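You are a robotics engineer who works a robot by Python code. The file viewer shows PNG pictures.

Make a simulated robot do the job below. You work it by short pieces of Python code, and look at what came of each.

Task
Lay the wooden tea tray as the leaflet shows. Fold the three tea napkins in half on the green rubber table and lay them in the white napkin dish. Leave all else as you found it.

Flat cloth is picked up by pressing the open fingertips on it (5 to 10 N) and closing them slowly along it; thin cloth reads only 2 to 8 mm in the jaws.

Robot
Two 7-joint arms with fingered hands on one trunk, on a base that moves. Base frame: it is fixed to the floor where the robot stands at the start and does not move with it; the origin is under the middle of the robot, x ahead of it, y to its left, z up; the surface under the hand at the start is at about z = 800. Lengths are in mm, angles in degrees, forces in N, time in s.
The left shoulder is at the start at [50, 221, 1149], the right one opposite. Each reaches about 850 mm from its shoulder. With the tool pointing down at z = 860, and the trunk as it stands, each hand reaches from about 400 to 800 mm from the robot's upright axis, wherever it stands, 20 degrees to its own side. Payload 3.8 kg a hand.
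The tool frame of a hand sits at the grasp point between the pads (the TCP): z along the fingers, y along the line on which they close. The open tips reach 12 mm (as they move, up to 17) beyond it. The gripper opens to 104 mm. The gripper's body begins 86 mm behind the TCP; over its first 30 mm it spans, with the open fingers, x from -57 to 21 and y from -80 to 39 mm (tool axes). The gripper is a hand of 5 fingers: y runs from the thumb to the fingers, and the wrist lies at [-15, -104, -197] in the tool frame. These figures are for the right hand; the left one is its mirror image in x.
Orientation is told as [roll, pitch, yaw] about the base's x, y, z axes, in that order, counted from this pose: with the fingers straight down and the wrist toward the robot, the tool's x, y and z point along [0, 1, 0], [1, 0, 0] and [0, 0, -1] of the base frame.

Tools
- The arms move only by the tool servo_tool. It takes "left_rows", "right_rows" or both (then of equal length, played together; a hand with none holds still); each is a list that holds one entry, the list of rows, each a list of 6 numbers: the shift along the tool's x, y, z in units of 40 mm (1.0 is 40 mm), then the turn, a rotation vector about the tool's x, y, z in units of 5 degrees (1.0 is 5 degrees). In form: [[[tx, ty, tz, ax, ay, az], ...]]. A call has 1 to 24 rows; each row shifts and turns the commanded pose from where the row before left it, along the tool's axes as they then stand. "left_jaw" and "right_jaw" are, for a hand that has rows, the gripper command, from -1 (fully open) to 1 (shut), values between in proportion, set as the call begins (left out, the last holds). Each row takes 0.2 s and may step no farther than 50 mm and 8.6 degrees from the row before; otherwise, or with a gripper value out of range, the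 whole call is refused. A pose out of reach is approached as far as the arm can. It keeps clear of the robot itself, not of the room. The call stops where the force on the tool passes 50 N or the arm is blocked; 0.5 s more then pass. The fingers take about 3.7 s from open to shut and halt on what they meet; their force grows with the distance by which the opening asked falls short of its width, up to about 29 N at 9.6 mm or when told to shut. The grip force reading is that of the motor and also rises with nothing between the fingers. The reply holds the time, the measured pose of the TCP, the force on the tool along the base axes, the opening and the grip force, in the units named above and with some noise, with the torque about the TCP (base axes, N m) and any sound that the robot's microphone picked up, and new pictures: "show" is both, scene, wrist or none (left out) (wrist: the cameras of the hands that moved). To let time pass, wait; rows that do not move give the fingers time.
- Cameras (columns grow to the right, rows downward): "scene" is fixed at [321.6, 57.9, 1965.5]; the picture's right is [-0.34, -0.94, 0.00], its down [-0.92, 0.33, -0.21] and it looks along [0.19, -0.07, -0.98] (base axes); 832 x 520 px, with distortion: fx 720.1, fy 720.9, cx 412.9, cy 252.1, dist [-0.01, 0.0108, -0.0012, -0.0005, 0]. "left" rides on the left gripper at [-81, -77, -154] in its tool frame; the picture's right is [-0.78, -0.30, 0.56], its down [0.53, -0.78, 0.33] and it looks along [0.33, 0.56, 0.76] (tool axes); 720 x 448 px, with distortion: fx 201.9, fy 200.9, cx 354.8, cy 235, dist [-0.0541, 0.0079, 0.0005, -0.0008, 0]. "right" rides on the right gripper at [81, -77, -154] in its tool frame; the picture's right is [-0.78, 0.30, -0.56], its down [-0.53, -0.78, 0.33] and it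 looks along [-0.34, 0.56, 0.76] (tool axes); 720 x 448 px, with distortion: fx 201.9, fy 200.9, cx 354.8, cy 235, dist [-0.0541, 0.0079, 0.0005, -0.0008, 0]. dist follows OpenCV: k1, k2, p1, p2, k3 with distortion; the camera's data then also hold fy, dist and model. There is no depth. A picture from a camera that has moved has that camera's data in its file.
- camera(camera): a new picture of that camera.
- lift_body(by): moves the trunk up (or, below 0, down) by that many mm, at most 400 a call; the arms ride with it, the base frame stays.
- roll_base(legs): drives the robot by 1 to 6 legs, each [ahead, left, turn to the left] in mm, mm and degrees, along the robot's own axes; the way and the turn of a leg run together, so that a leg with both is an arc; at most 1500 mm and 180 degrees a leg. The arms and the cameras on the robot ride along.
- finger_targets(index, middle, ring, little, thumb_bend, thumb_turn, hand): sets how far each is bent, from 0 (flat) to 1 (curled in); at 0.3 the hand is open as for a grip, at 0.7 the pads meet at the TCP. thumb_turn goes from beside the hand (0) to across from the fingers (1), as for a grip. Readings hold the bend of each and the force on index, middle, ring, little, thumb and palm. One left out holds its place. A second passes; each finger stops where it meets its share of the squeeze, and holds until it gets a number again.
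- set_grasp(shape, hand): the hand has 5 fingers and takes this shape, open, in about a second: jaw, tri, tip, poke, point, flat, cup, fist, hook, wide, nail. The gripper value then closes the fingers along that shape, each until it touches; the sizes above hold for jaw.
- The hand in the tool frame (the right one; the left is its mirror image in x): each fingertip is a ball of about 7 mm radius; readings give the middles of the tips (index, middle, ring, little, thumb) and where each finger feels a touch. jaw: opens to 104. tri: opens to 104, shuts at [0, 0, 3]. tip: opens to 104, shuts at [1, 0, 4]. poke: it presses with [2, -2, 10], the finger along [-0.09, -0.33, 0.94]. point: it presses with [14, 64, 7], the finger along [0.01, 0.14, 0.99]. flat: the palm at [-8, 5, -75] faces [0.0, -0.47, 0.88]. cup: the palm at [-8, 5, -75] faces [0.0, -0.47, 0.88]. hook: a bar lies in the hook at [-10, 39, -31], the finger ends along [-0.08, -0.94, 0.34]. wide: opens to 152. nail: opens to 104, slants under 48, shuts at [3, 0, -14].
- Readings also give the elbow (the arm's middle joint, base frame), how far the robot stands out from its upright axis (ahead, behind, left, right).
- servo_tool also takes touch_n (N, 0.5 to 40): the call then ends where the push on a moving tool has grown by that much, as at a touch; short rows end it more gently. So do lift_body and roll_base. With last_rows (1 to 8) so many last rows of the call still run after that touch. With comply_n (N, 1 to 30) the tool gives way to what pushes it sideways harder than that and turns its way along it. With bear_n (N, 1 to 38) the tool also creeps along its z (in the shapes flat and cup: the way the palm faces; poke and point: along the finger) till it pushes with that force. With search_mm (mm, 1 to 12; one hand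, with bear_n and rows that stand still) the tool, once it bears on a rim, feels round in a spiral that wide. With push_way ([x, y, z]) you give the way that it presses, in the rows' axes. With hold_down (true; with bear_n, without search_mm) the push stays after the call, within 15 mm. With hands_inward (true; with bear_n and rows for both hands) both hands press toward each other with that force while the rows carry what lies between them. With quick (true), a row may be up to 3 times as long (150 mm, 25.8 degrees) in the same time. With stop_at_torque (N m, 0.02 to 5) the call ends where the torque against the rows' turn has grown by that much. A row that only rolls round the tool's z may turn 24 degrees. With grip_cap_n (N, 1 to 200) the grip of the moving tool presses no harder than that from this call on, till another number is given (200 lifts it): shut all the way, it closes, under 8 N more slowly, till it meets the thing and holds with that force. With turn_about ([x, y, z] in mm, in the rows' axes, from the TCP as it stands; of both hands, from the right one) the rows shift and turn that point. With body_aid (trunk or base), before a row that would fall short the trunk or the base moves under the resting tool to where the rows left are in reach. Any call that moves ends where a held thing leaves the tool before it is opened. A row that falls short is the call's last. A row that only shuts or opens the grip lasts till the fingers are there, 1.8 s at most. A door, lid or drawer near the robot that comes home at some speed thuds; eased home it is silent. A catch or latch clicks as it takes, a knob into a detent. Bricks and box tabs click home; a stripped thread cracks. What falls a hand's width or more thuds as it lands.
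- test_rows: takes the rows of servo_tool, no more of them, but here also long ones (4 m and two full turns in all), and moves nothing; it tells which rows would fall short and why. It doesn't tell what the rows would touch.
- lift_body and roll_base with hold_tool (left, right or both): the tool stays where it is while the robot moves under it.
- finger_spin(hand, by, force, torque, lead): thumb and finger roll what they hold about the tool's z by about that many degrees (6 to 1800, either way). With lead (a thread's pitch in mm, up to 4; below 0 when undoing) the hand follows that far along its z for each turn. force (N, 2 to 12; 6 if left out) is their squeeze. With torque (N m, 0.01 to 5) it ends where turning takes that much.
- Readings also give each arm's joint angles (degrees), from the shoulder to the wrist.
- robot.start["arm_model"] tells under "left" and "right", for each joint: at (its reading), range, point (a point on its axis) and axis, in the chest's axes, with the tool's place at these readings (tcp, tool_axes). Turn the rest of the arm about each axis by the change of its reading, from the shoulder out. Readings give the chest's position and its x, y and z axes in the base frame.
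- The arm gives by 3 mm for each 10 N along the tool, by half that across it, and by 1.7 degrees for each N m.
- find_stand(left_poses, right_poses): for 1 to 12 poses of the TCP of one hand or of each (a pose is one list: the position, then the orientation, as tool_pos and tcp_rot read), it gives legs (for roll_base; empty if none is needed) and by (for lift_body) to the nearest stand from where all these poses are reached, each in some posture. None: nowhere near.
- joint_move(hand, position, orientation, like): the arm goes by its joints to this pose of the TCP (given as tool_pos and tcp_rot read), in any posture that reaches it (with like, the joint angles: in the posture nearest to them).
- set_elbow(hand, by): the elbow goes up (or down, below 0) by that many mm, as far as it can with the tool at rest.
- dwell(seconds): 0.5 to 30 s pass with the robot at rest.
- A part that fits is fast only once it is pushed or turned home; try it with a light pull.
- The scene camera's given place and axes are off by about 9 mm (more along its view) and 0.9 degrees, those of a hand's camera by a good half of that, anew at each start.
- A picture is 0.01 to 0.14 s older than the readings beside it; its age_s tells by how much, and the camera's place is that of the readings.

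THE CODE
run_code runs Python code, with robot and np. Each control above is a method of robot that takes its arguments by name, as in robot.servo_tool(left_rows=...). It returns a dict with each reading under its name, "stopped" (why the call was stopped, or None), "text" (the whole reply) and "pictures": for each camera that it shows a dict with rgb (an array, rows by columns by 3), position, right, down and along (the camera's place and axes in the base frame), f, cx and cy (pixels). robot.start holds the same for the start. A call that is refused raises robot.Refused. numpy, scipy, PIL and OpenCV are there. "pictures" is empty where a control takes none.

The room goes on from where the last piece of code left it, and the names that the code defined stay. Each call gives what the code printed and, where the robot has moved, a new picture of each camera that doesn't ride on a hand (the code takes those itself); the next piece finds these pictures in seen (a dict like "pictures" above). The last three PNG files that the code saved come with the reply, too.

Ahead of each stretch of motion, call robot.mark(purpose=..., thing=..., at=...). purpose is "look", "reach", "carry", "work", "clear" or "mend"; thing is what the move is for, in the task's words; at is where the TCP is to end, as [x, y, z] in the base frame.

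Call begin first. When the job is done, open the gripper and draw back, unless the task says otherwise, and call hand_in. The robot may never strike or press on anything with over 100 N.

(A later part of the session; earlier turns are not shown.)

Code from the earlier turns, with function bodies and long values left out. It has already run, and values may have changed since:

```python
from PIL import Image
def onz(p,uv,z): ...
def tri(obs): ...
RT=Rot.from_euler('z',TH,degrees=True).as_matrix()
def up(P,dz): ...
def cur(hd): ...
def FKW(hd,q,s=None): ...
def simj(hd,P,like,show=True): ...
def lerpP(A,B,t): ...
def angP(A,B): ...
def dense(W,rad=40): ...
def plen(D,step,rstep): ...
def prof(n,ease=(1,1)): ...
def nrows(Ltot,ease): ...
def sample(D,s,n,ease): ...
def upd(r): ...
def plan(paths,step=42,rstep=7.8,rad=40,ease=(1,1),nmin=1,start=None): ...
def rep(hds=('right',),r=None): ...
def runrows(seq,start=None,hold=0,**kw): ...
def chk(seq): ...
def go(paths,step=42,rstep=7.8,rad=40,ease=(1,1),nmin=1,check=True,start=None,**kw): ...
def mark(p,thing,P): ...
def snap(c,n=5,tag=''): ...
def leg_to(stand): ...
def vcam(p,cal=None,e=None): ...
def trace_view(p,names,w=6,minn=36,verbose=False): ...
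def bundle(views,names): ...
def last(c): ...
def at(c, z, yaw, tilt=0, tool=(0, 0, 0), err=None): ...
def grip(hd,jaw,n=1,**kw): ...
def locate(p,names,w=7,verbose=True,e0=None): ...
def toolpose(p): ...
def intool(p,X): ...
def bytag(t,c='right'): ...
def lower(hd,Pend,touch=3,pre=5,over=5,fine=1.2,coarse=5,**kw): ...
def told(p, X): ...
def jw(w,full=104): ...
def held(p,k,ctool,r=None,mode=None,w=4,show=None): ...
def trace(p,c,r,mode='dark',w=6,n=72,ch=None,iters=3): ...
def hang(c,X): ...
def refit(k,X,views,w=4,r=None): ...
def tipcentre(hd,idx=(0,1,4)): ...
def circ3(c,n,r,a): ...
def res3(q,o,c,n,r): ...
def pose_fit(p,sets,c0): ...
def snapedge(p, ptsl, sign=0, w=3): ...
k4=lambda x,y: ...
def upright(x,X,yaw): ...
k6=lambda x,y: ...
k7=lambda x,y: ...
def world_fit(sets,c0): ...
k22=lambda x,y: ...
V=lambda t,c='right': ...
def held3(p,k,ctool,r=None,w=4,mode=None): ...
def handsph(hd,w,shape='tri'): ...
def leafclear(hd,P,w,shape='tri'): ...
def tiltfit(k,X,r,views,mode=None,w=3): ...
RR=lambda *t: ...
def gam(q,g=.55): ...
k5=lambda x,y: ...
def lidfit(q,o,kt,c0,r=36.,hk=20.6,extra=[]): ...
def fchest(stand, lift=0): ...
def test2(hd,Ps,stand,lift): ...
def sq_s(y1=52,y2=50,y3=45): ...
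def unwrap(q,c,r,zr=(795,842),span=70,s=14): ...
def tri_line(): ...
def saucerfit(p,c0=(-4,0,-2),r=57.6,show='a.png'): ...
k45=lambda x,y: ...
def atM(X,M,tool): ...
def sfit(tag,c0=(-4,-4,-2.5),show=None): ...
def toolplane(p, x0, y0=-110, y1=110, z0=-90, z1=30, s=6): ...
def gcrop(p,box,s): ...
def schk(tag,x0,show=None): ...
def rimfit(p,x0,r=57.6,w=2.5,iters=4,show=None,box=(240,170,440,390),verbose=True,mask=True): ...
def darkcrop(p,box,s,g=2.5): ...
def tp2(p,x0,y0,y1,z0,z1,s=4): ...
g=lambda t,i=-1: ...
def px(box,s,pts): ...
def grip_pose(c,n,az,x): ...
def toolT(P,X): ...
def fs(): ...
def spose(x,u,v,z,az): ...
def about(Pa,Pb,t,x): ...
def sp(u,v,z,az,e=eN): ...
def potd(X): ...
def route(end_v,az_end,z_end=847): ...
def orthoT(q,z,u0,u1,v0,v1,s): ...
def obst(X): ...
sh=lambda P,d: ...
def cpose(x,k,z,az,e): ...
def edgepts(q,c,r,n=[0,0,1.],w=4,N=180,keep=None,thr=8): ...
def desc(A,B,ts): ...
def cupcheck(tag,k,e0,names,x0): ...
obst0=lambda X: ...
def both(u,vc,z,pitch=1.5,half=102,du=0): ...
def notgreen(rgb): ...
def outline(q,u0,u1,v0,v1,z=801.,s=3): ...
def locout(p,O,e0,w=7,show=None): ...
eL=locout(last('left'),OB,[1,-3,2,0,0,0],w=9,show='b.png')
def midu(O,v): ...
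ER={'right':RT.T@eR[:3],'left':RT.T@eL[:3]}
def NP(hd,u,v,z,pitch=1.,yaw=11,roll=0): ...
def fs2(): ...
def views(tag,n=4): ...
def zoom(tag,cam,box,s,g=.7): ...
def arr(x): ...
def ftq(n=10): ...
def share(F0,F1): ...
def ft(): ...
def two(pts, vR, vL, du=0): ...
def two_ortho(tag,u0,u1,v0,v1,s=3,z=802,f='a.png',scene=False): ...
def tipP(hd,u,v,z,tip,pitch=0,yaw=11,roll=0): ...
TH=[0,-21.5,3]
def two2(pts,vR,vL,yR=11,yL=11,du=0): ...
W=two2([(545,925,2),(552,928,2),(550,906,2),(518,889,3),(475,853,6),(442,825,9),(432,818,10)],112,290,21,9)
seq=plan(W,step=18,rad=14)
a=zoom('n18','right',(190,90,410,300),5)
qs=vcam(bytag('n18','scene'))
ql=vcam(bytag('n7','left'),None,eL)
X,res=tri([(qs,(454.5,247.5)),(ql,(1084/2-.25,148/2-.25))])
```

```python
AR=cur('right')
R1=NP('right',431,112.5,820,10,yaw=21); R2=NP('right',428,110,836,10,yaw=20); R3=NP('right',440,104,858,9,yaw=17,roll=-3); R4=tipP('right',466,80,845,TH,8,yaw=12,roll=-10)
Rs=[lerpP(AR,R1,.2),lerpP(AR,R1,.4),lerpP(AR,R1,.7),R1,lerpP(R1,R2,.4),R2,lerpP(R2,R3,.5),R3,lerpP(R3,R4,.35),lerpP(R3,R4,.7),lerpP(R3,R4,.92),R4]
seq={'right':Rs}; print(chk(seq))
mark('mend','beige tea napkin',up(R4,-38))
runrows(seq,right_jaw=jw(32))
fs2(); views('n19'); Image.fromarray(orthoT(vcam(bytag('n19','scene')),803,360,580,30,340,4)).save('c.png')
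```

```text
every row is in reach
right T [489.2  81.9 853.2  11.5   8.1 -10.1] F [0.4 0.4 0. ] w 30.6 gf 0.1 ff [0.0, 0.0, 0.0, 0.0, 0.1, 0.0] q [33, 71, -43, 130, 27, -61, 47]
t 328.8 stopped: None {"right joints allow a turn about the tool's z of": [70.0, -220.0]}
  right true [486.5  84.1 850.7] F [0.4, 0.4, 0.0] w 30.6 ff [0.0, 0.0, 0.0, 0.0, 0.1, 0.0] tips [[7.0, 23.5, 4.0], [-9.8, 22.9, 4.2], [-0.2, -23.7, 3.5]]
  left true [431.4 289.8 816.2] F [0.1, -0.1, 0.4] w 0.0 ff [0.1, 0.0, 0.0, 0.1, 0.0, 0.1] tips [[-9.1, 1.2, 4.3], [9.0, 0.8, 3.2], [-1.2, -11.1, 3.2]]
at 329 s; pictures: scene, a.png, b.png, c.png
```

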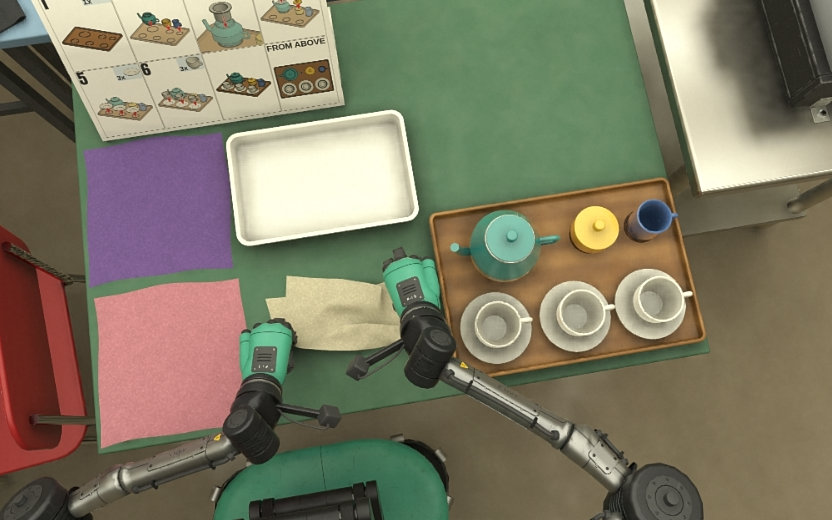

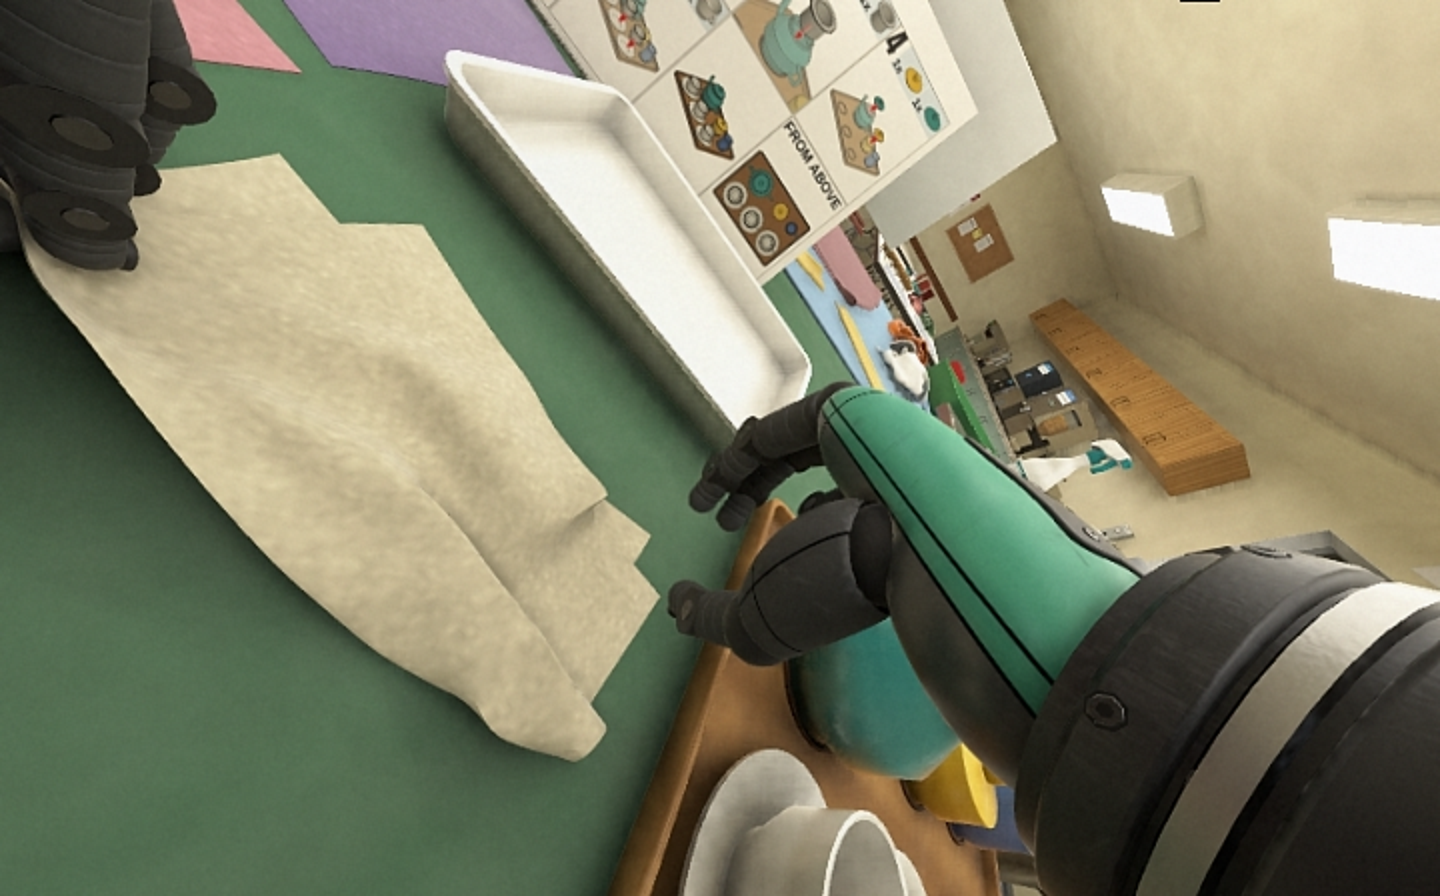

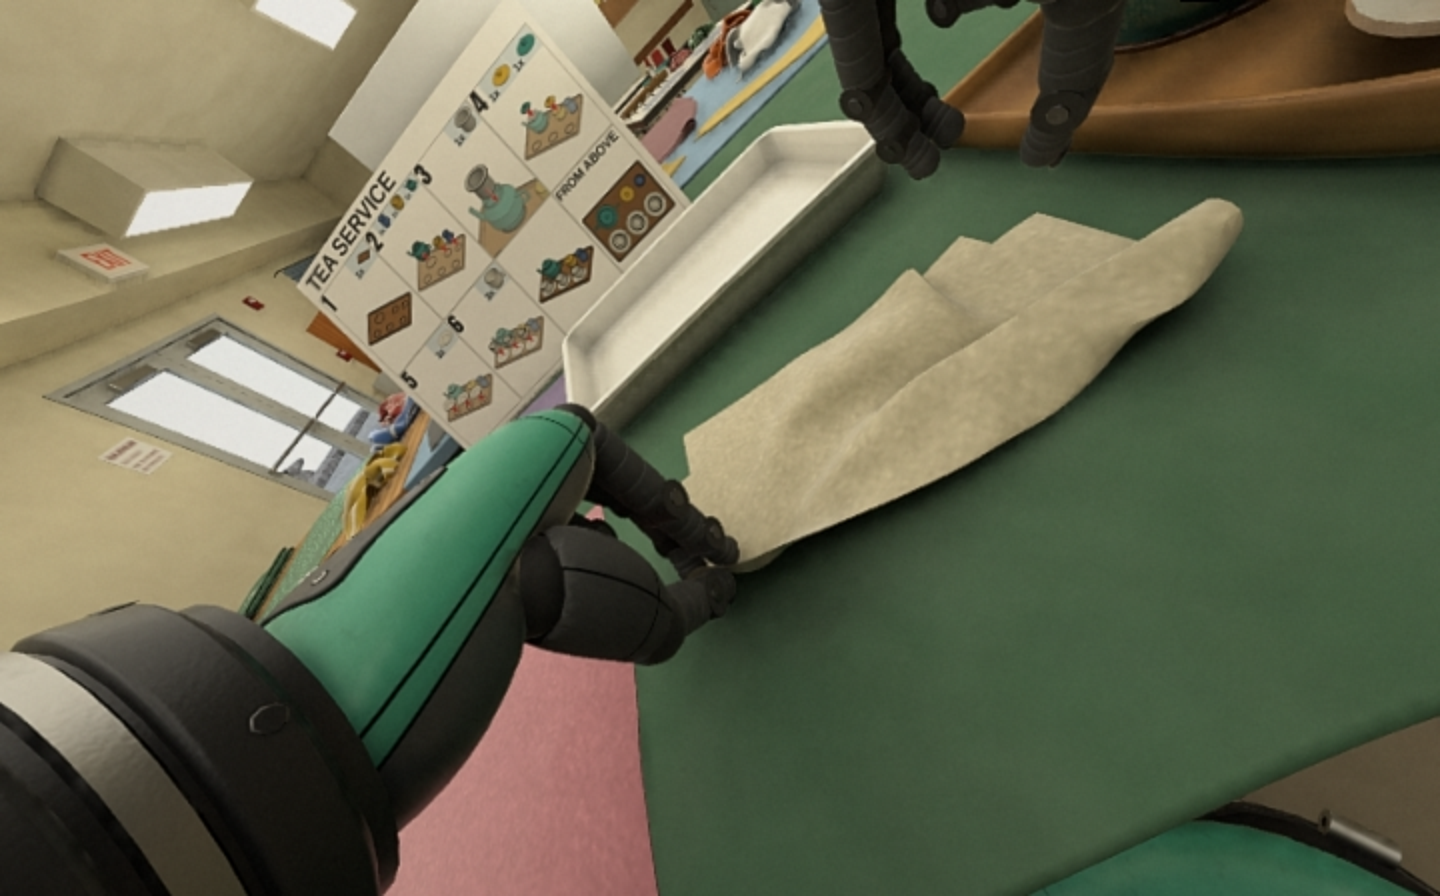

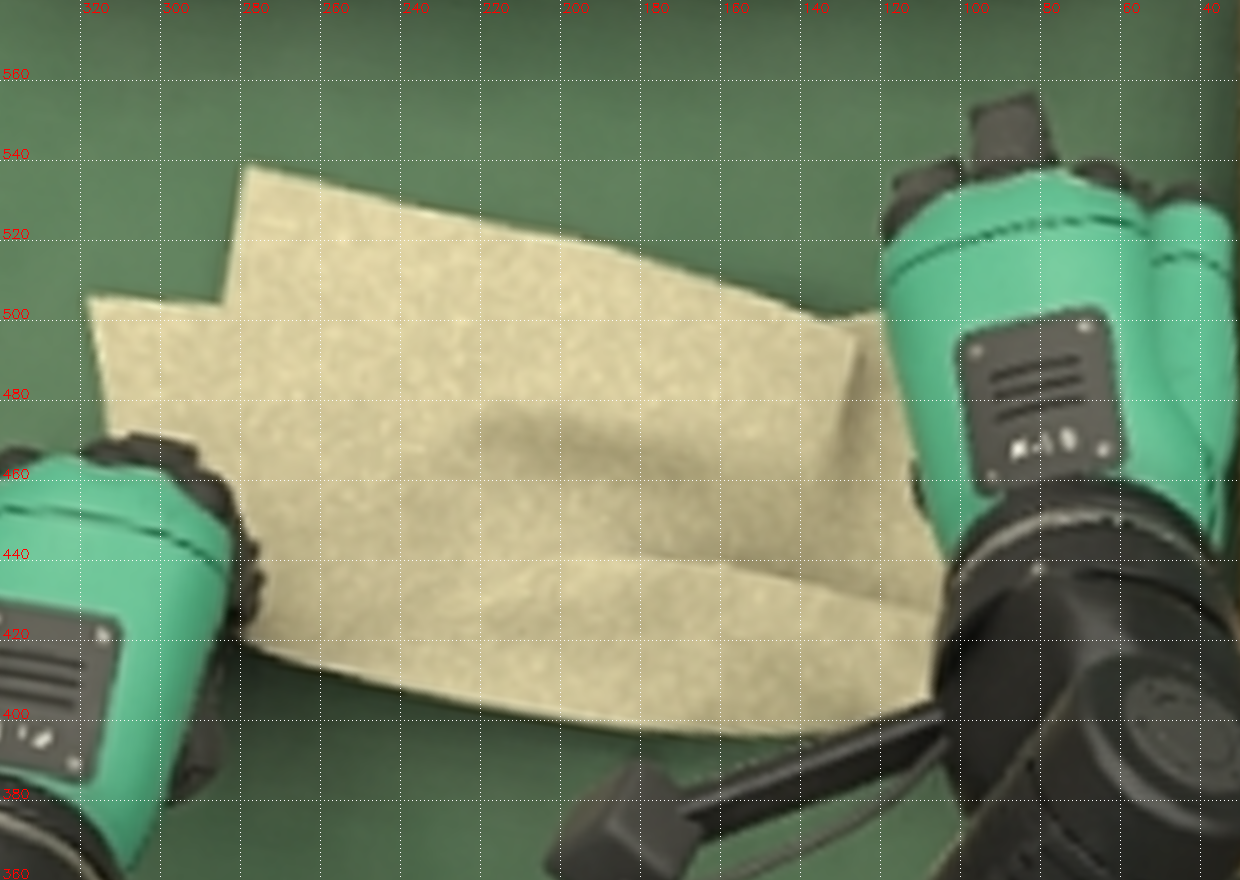

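```python
TH2=[0,-23.5,3.3]
P1=tipP('right',468,77,822,TH2,8,yaw=12,roll=-10); P2=tipP('right',468,77,810,TH2,8,yaw=12,roll=-10)
go({'right':[P1,P2]},step=12,rad=3)
r=upd(robot.servo_tool(right_rows=[[[0,0,1/40,0,0,0],[0]*6,[0]*6]],bear_n=3)); rep(['right'],r)
A=cur('right'); print(toolT(A,TH2)+ER['right'])
pts=[(4,-1),(11,-3),(19,-5.5),(27,-8),(33,-9.5),(37,-10)]
Ps=[(A[0]+RT@np.array([du,dv,0]),A[1]) for du,dv in pts]
mark('mend','beige tea napkin',Ps[-1])
runrows({'right':Ps},bear_n=3)
fs2(); views('n20'); Image.fromarray(orthoT(vcam(bytag('n20','scene')),803,360,580,30,340,4)).save('c.png')
```

```text
right T [492.6  80.  818.9  12.1   8.1 -10.1] F [0.1 0.5 0.2] w 30.6 gf 0.2 ff [0.1, 0.0, 0.0, 0.0, 0.0, 0.0] q [30, 69, -45, 126, 22, -57, 48]
t 330.2 stopped: None {"right joints allow a turn about the tool's z of": [120.0, -220.0]}
right T [492.7  80.  817.7  12.1   8.1 -10.2] F [-0.4  0.8  3.8] w 31.0 gf 0.1 ff [0.0, 0.0, 0.1, 0.1, 2.7, 0.0] q [30, 69, -45, 126, 22, -57, 48]
t 331.1 stopped: None {'left_mean force': [0.13, 0.02, 0.19], 'right_mean force': [-0.21, 0.7, 3.03], 'right_touch': [None, None, None, None, [2.8, -27.0, 12.6]], "right joints allow a turn about the tool's z of": [80.0, -220.0]}
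[467.8  76.9 808.6]
right T [530.2  70.1 818.2  12.5   7.9 -10. ] F [0.4 0.6 0. ] w 30.4 gf 0.1 ff [0.0, 0.1, 0.0, 0.0, 0.0, 0.1] q [34, 65, -45, 118, 27, -56, 40]
t 332.8 stopped: None {"right joints allow a turn about the tool's z of": [140.0, -210.0]}
  right true [527.5  72.3 815.7] F [0.4, 0.6, 0.0] w 30.4 ff [0.0, 0.1, 0.0, 0.0, 0.0, 0.1] tips [[7.0, 23.5, 4.0], [-9.8, 22.9, 4.2], [-0.2, -23.7, 3.5]]
  left true [431.4 289.8 816.2] F [0.0, 0.1, 0.1] w 0.0 ff [0.0, 0.0, 0.0, 0.0, 0.0, 0.1] tips [[-9.1, 1.2, 4.3], [9.0, 0.8, 3.2], [-1.2, -11.1, 3.2]]
at 333 s; pictures: scene, a.png, b.png, c.png
```

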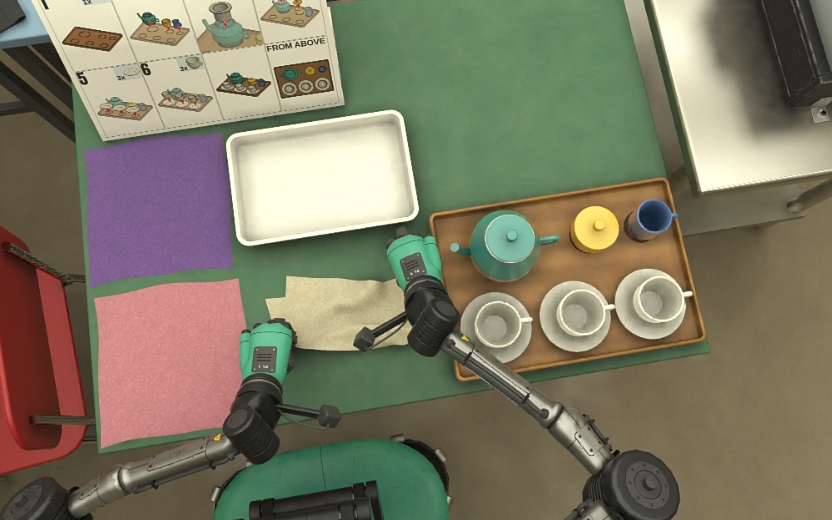

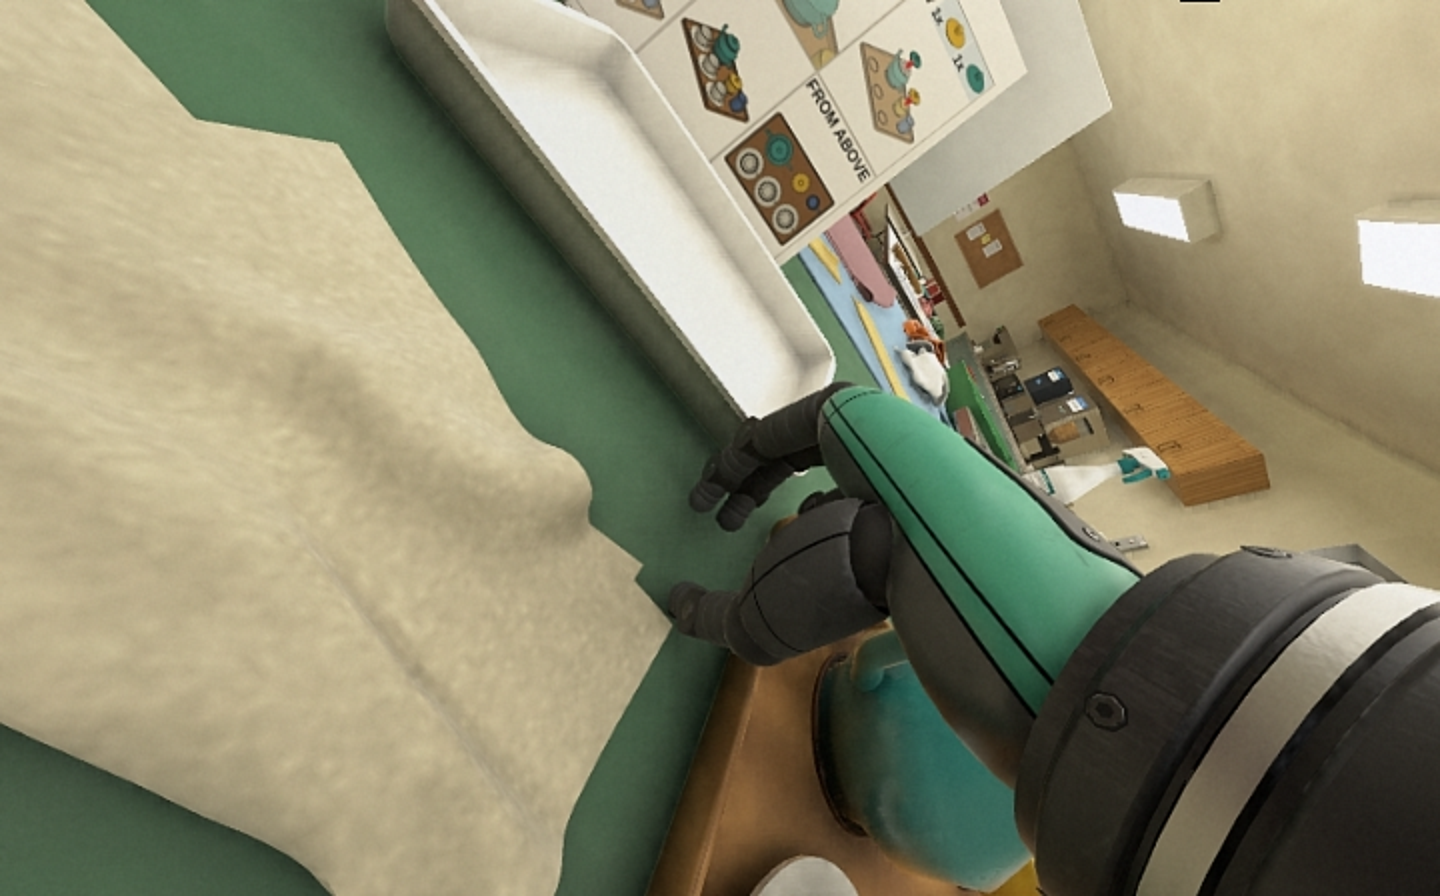

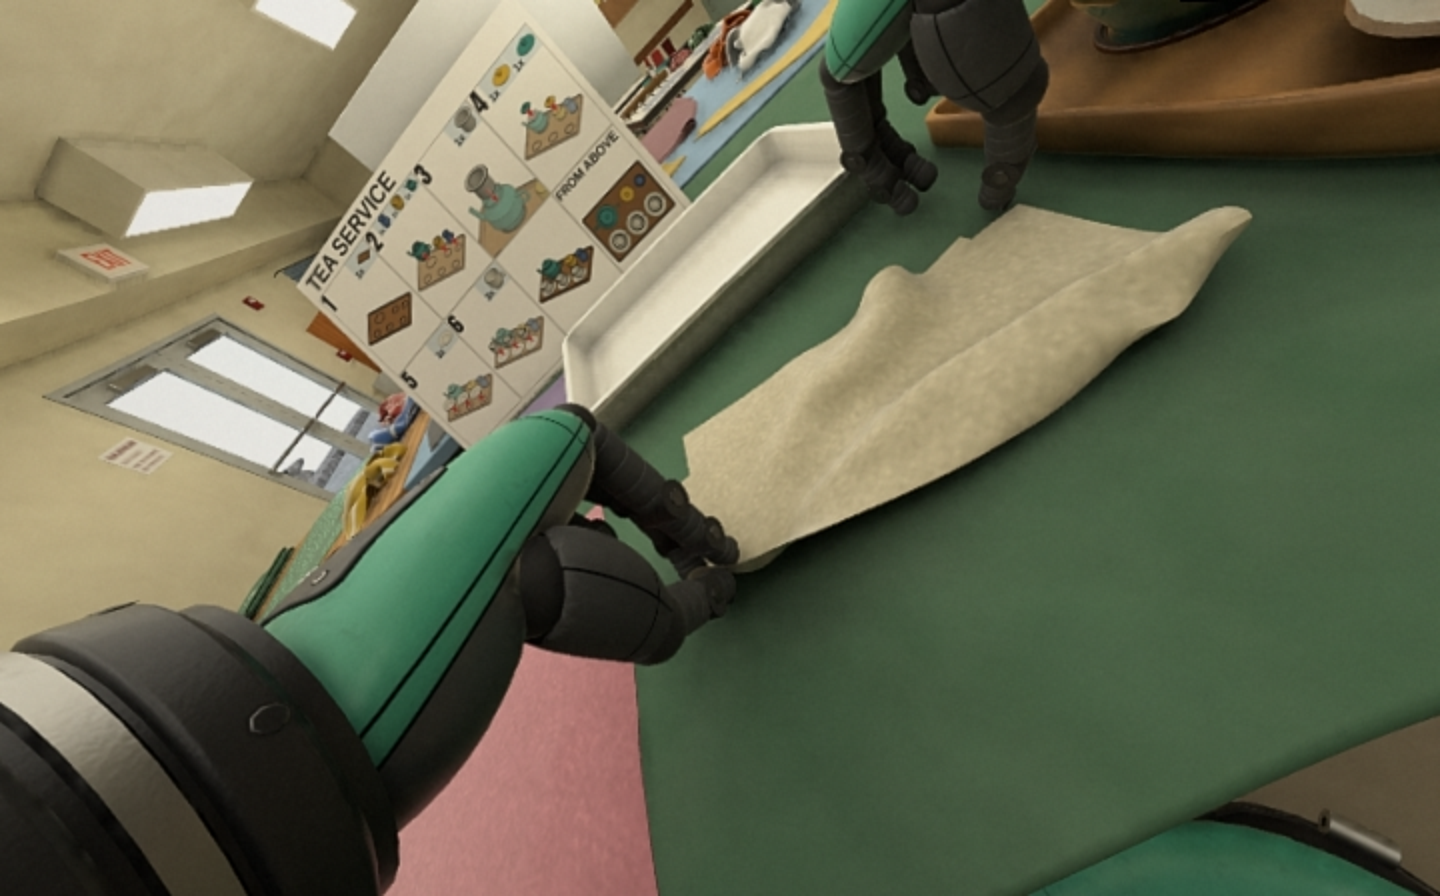

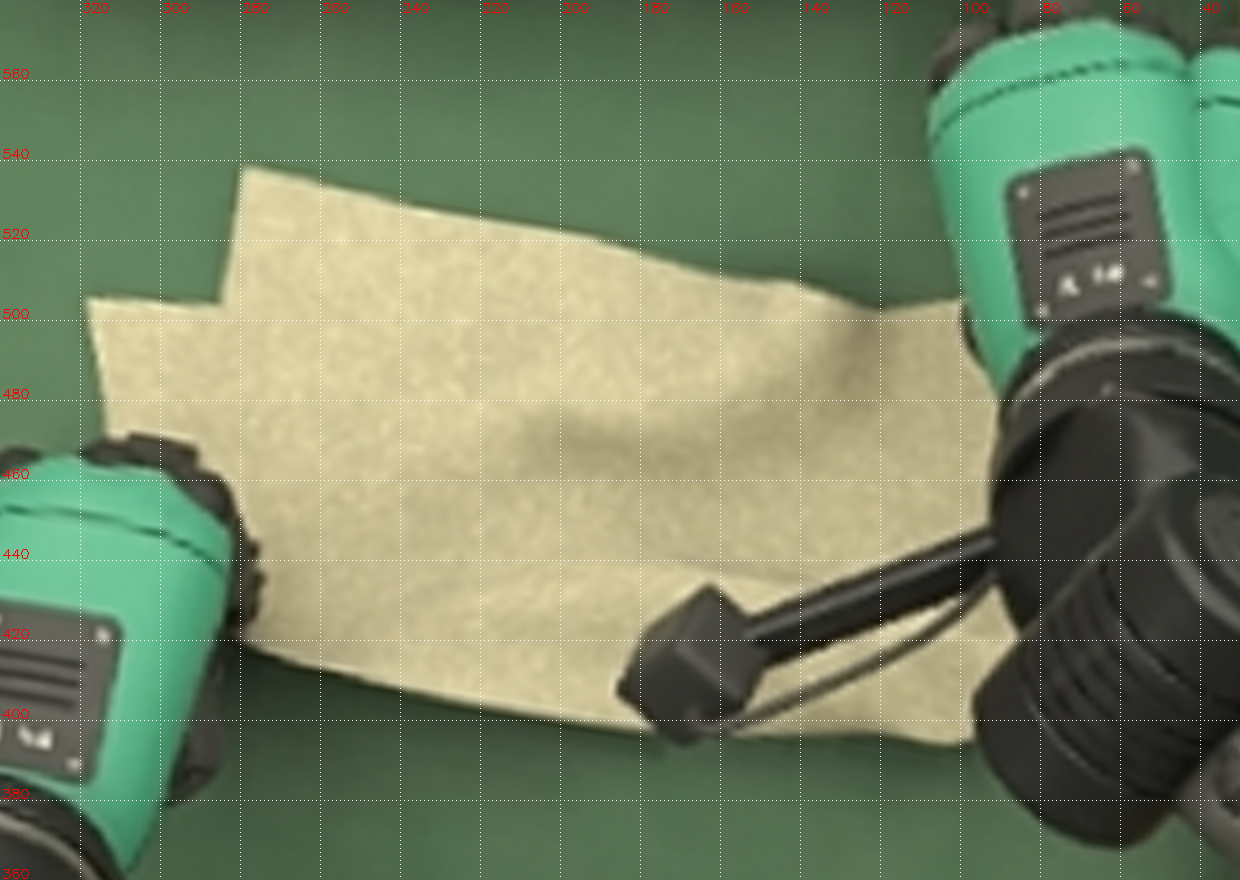

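```python
AR=cur('right')
R1=up(AR,16); R2=NP('right',470,88,848,4,yaw=12,roll=-4); R3=NP('right',404,98,842,0,yaw=8)
mark('mend','beige tea napkin',up(R3,-30))
go({'right':[R1,R2,R3]},step=24,rad=15,right_jaw=jw(26))
fs2(); views('n21'); two_ortho('n21',360,560,40,340,f='c.png')
```

```text
right T [406.5  96.5 844.    7.7   0.2  -0.2] F [0.4 0.4 0.1] w 27.6 gf 0.0 ff [0.1, 0.1, 0.0, 0.0, 0.0, 0.0] q [25, 84, -40, 140, 37, -57, 59]
t 334.8 stopped: None {"right joints allow a turn about the tool's z of": [60.0, -220.0]}
  right true [403.7  98.7 841.5] F [0.4, 0.4, 0.1] w 27.6 ff [0.1, 0.1, 0.0, 0.0, 0.0, 0.0] tips [[8.1, 20.0, 3.8], [-8.8, 20.1, 3.6], [0.7, -21.0, 2.3]]
  left true [431.4 290.1 816. ] F [0.1, 0.0, 0.3] w 0.0 ff [0.1, 0.0, 0.0, 0.1, 0.0, 0.0] tips [[-9.1, 1.2, 4.3], [9.0, 0.8, 3.2], [-1.2, -11.1, 3.2]]
at 335 s; pictures: scene, a.png, b.png, c.png
```

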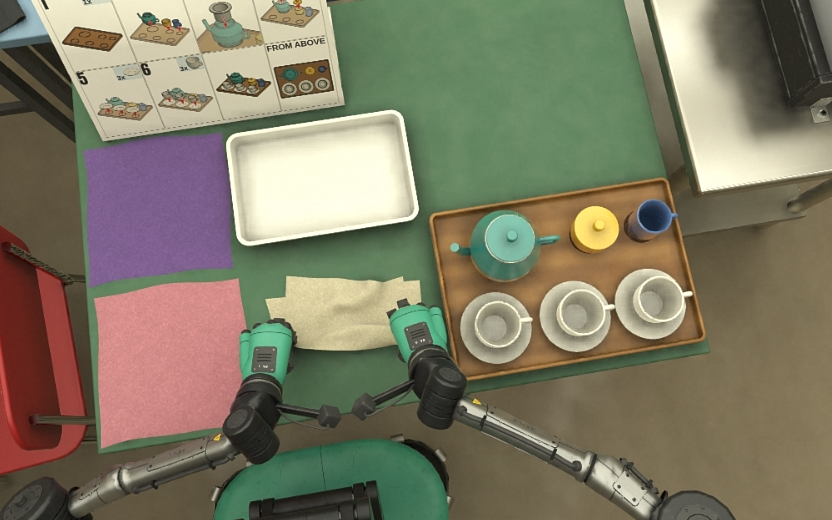

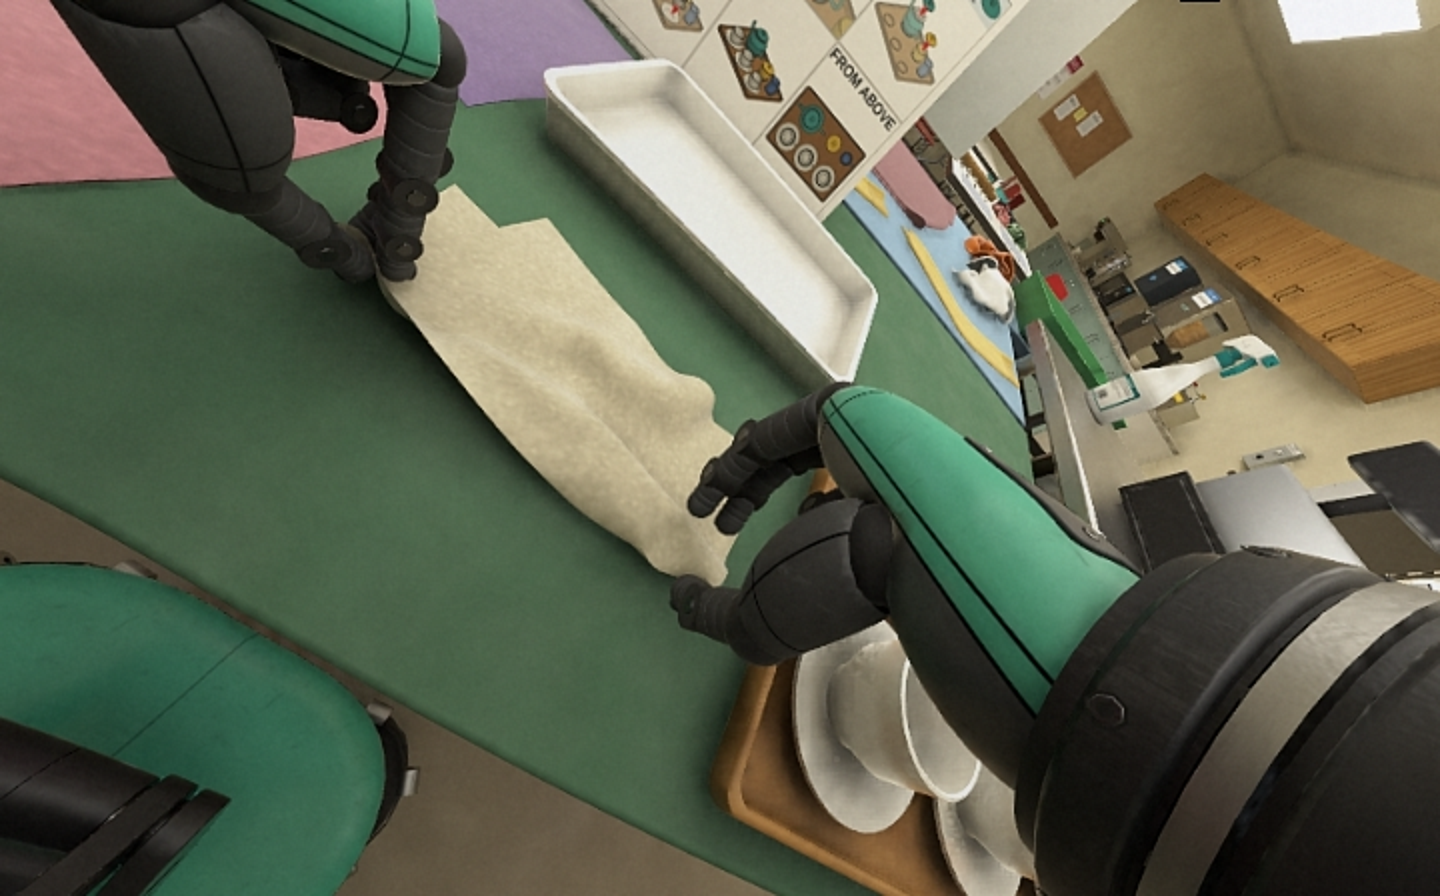

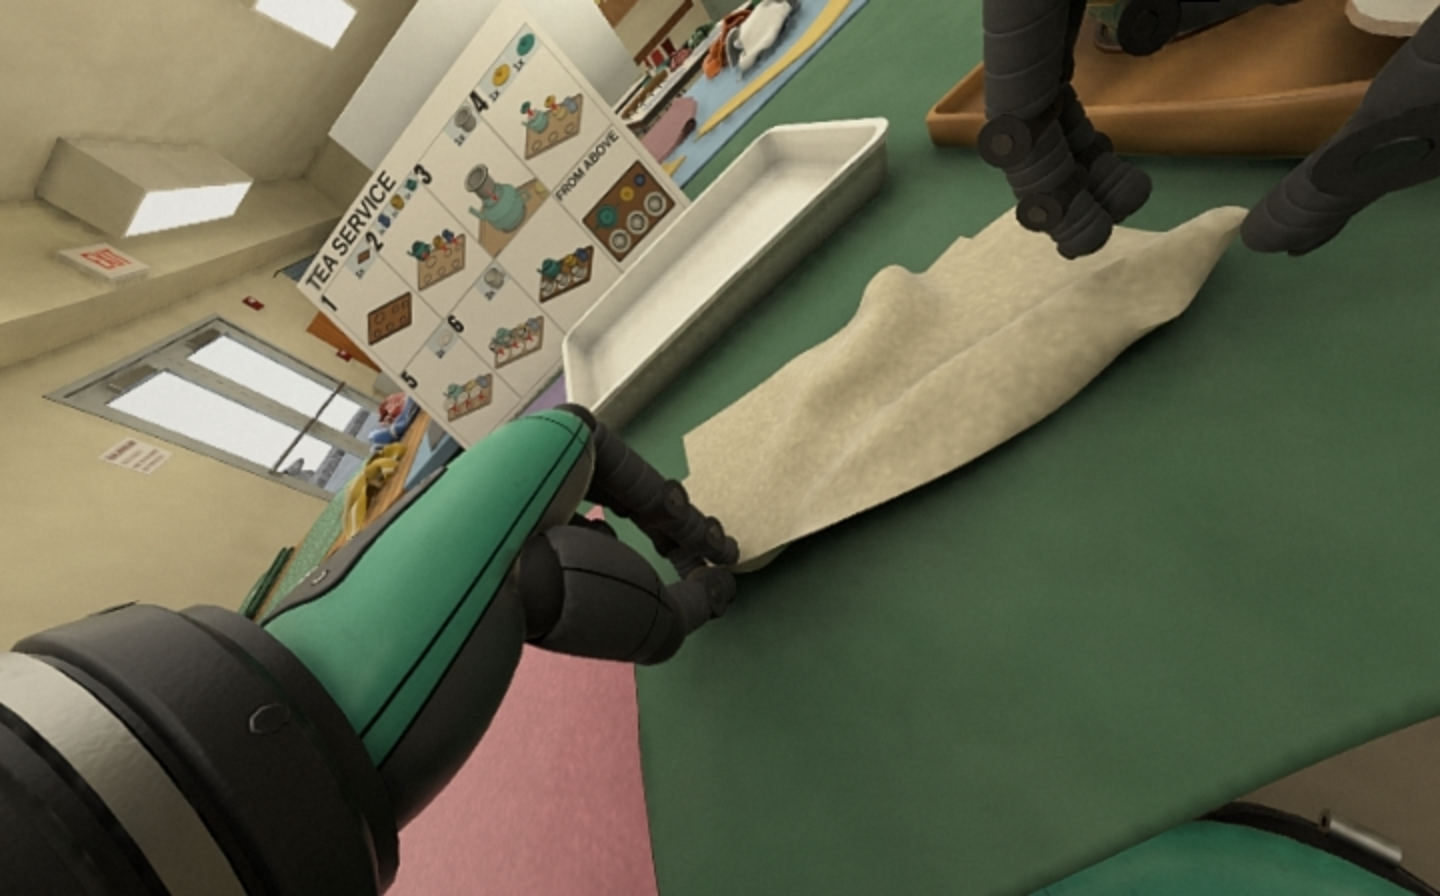

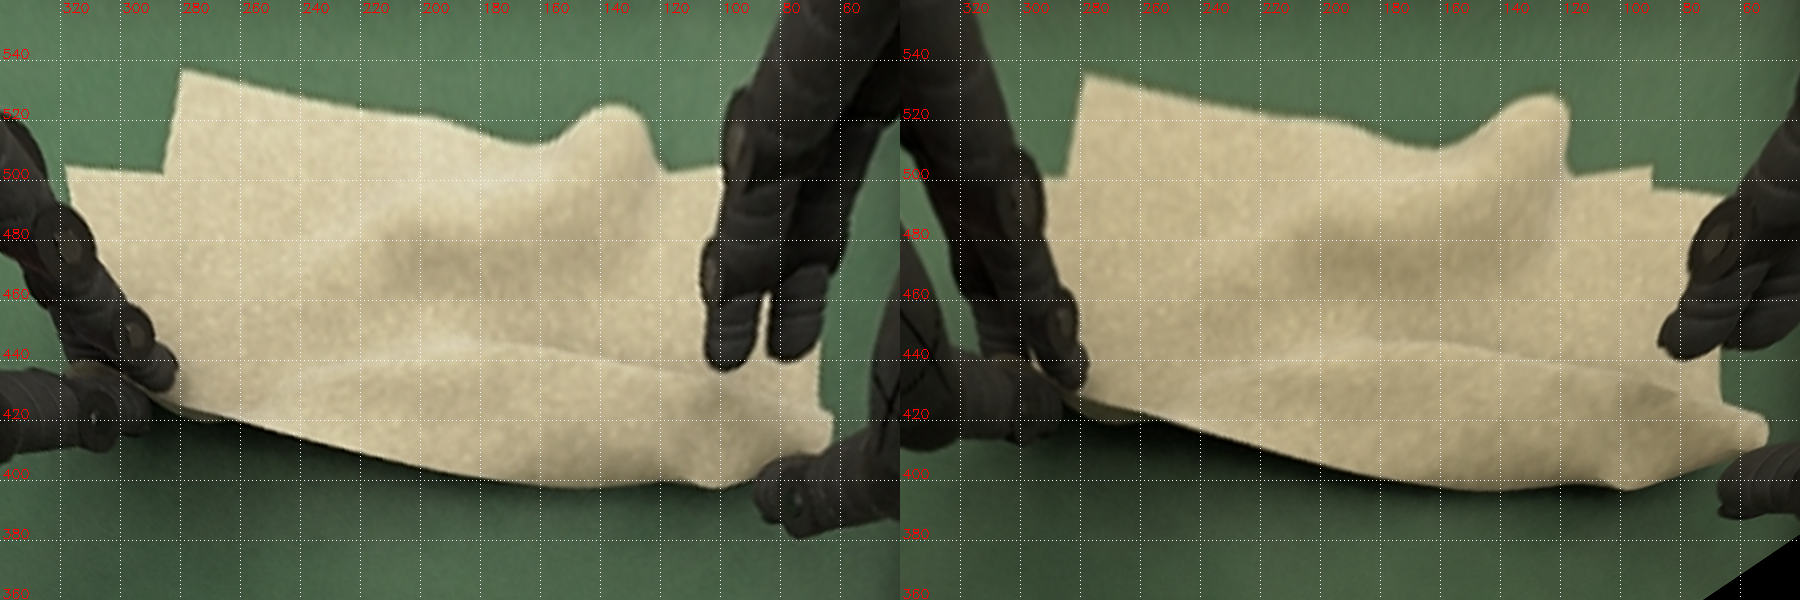

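```python
P=NP('right',398,96,814,-1.5,yaw=10)
mark('mend','beige tea napkin',up(P,-3))
go({'right':[NP('right',398,96,830,-1.5,yaw=10),P]},step=8,rad=4,right_jaw=jw(21))
F0=ft()
r=upd(robot.servo_tool(right_rows=[[[0]*6]*3],bear_n=5)); rep(['right'],r); share({'right':F0['right']},ft())
views('n22')
r=upd(robot.servo_tool(right_rows=[[[0,3.3/40,0,0,0,0]]*3+[[0]*6]*3],right_jaw=1,grip_cap_n=12,bear_n=5)); rep(['right'],r)
fs2(); views('n23'); two_ortho('n23',360,560,40,340,f='c.png')
```

```text
right T [400.6  93.3 816.8  10.   -1.6   0.3] F [0.5 0.6 0.2] w 20.2 gf 0.0 ff [0.0, 0.0, 0.0, 0.0, 0.1, 0.0] q [23, 84, -42, 137, 36, -53, 56]
t 336.3 stopped: None {"right joints allow a turn about the tool's z of": [110.0, -220.0]}
right T [401.   93.4 814.4  10.   -1.3   0.3] F [1.3 0.3 4.7] w 21.2 gf 0.1 ff [0.1, 0.0, 0.1, 0.0, 0.0, 0.1] q [23, 83, -43, 137, 35, -53, 57]
t 337.4 stopped: None {'left_mean force': [0.18, 0.05, 0.23], 'right_mean force': [0.85, 0.37, 2.35], "right joints allow a turn about the tool's z of": [110.0, -220.0]}
right F tool [-0.3  0.7 -4.5] contact x,y -3.8 16.2 T [401.   93.4 814.4  10.   -1.3   0.3] tips [[7.7, 16.9, 5.1], [-9.8, 17.5, 4.0], [-0.1, -18.1, 3.2]]
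right T [410.4  95.4 814.4  10.   -1.4   0.3] F [0.4 1.2 4. ] w 0.0 gf 11.8 ff [0.0, 0.0, 0.0, 0.0, 0.0, 0.1] q [24, 81, -42, 135, 36, -54, 54]
t 339.2 stopped: None {'left_mean force': [0.11, -0.12, 0.12], 'right_mean force': [0.61, 0.24, 5.28], "right joints allow a turn about the tool's z of": [110.0, -220.0]}
  right true [407.7  97.6 811.9] F [0.4, 1.2, 4.0] w 0.0 ff [0.0, 0.0, 0.0, 0.0, 0.0, 0.1] tips [[7.8, 2.1, 3.1], [-8.7, 5.8, 4.7], [-0.7, -9.3, 4.0]]
  left true [431.1 290.  816.2] F [0.3, -0.3, 0.0] w 0.0 ff [0.0, 0.0, 0.1, 0.0, 0.0, 0.0] tips [[-9.1, 1.2, 4.3], [9.0, 0.8, 3.2], [-1.2, -11.1, 3.2]]
at 339 s; pictures: scene, a.png, b.png, c.png
```

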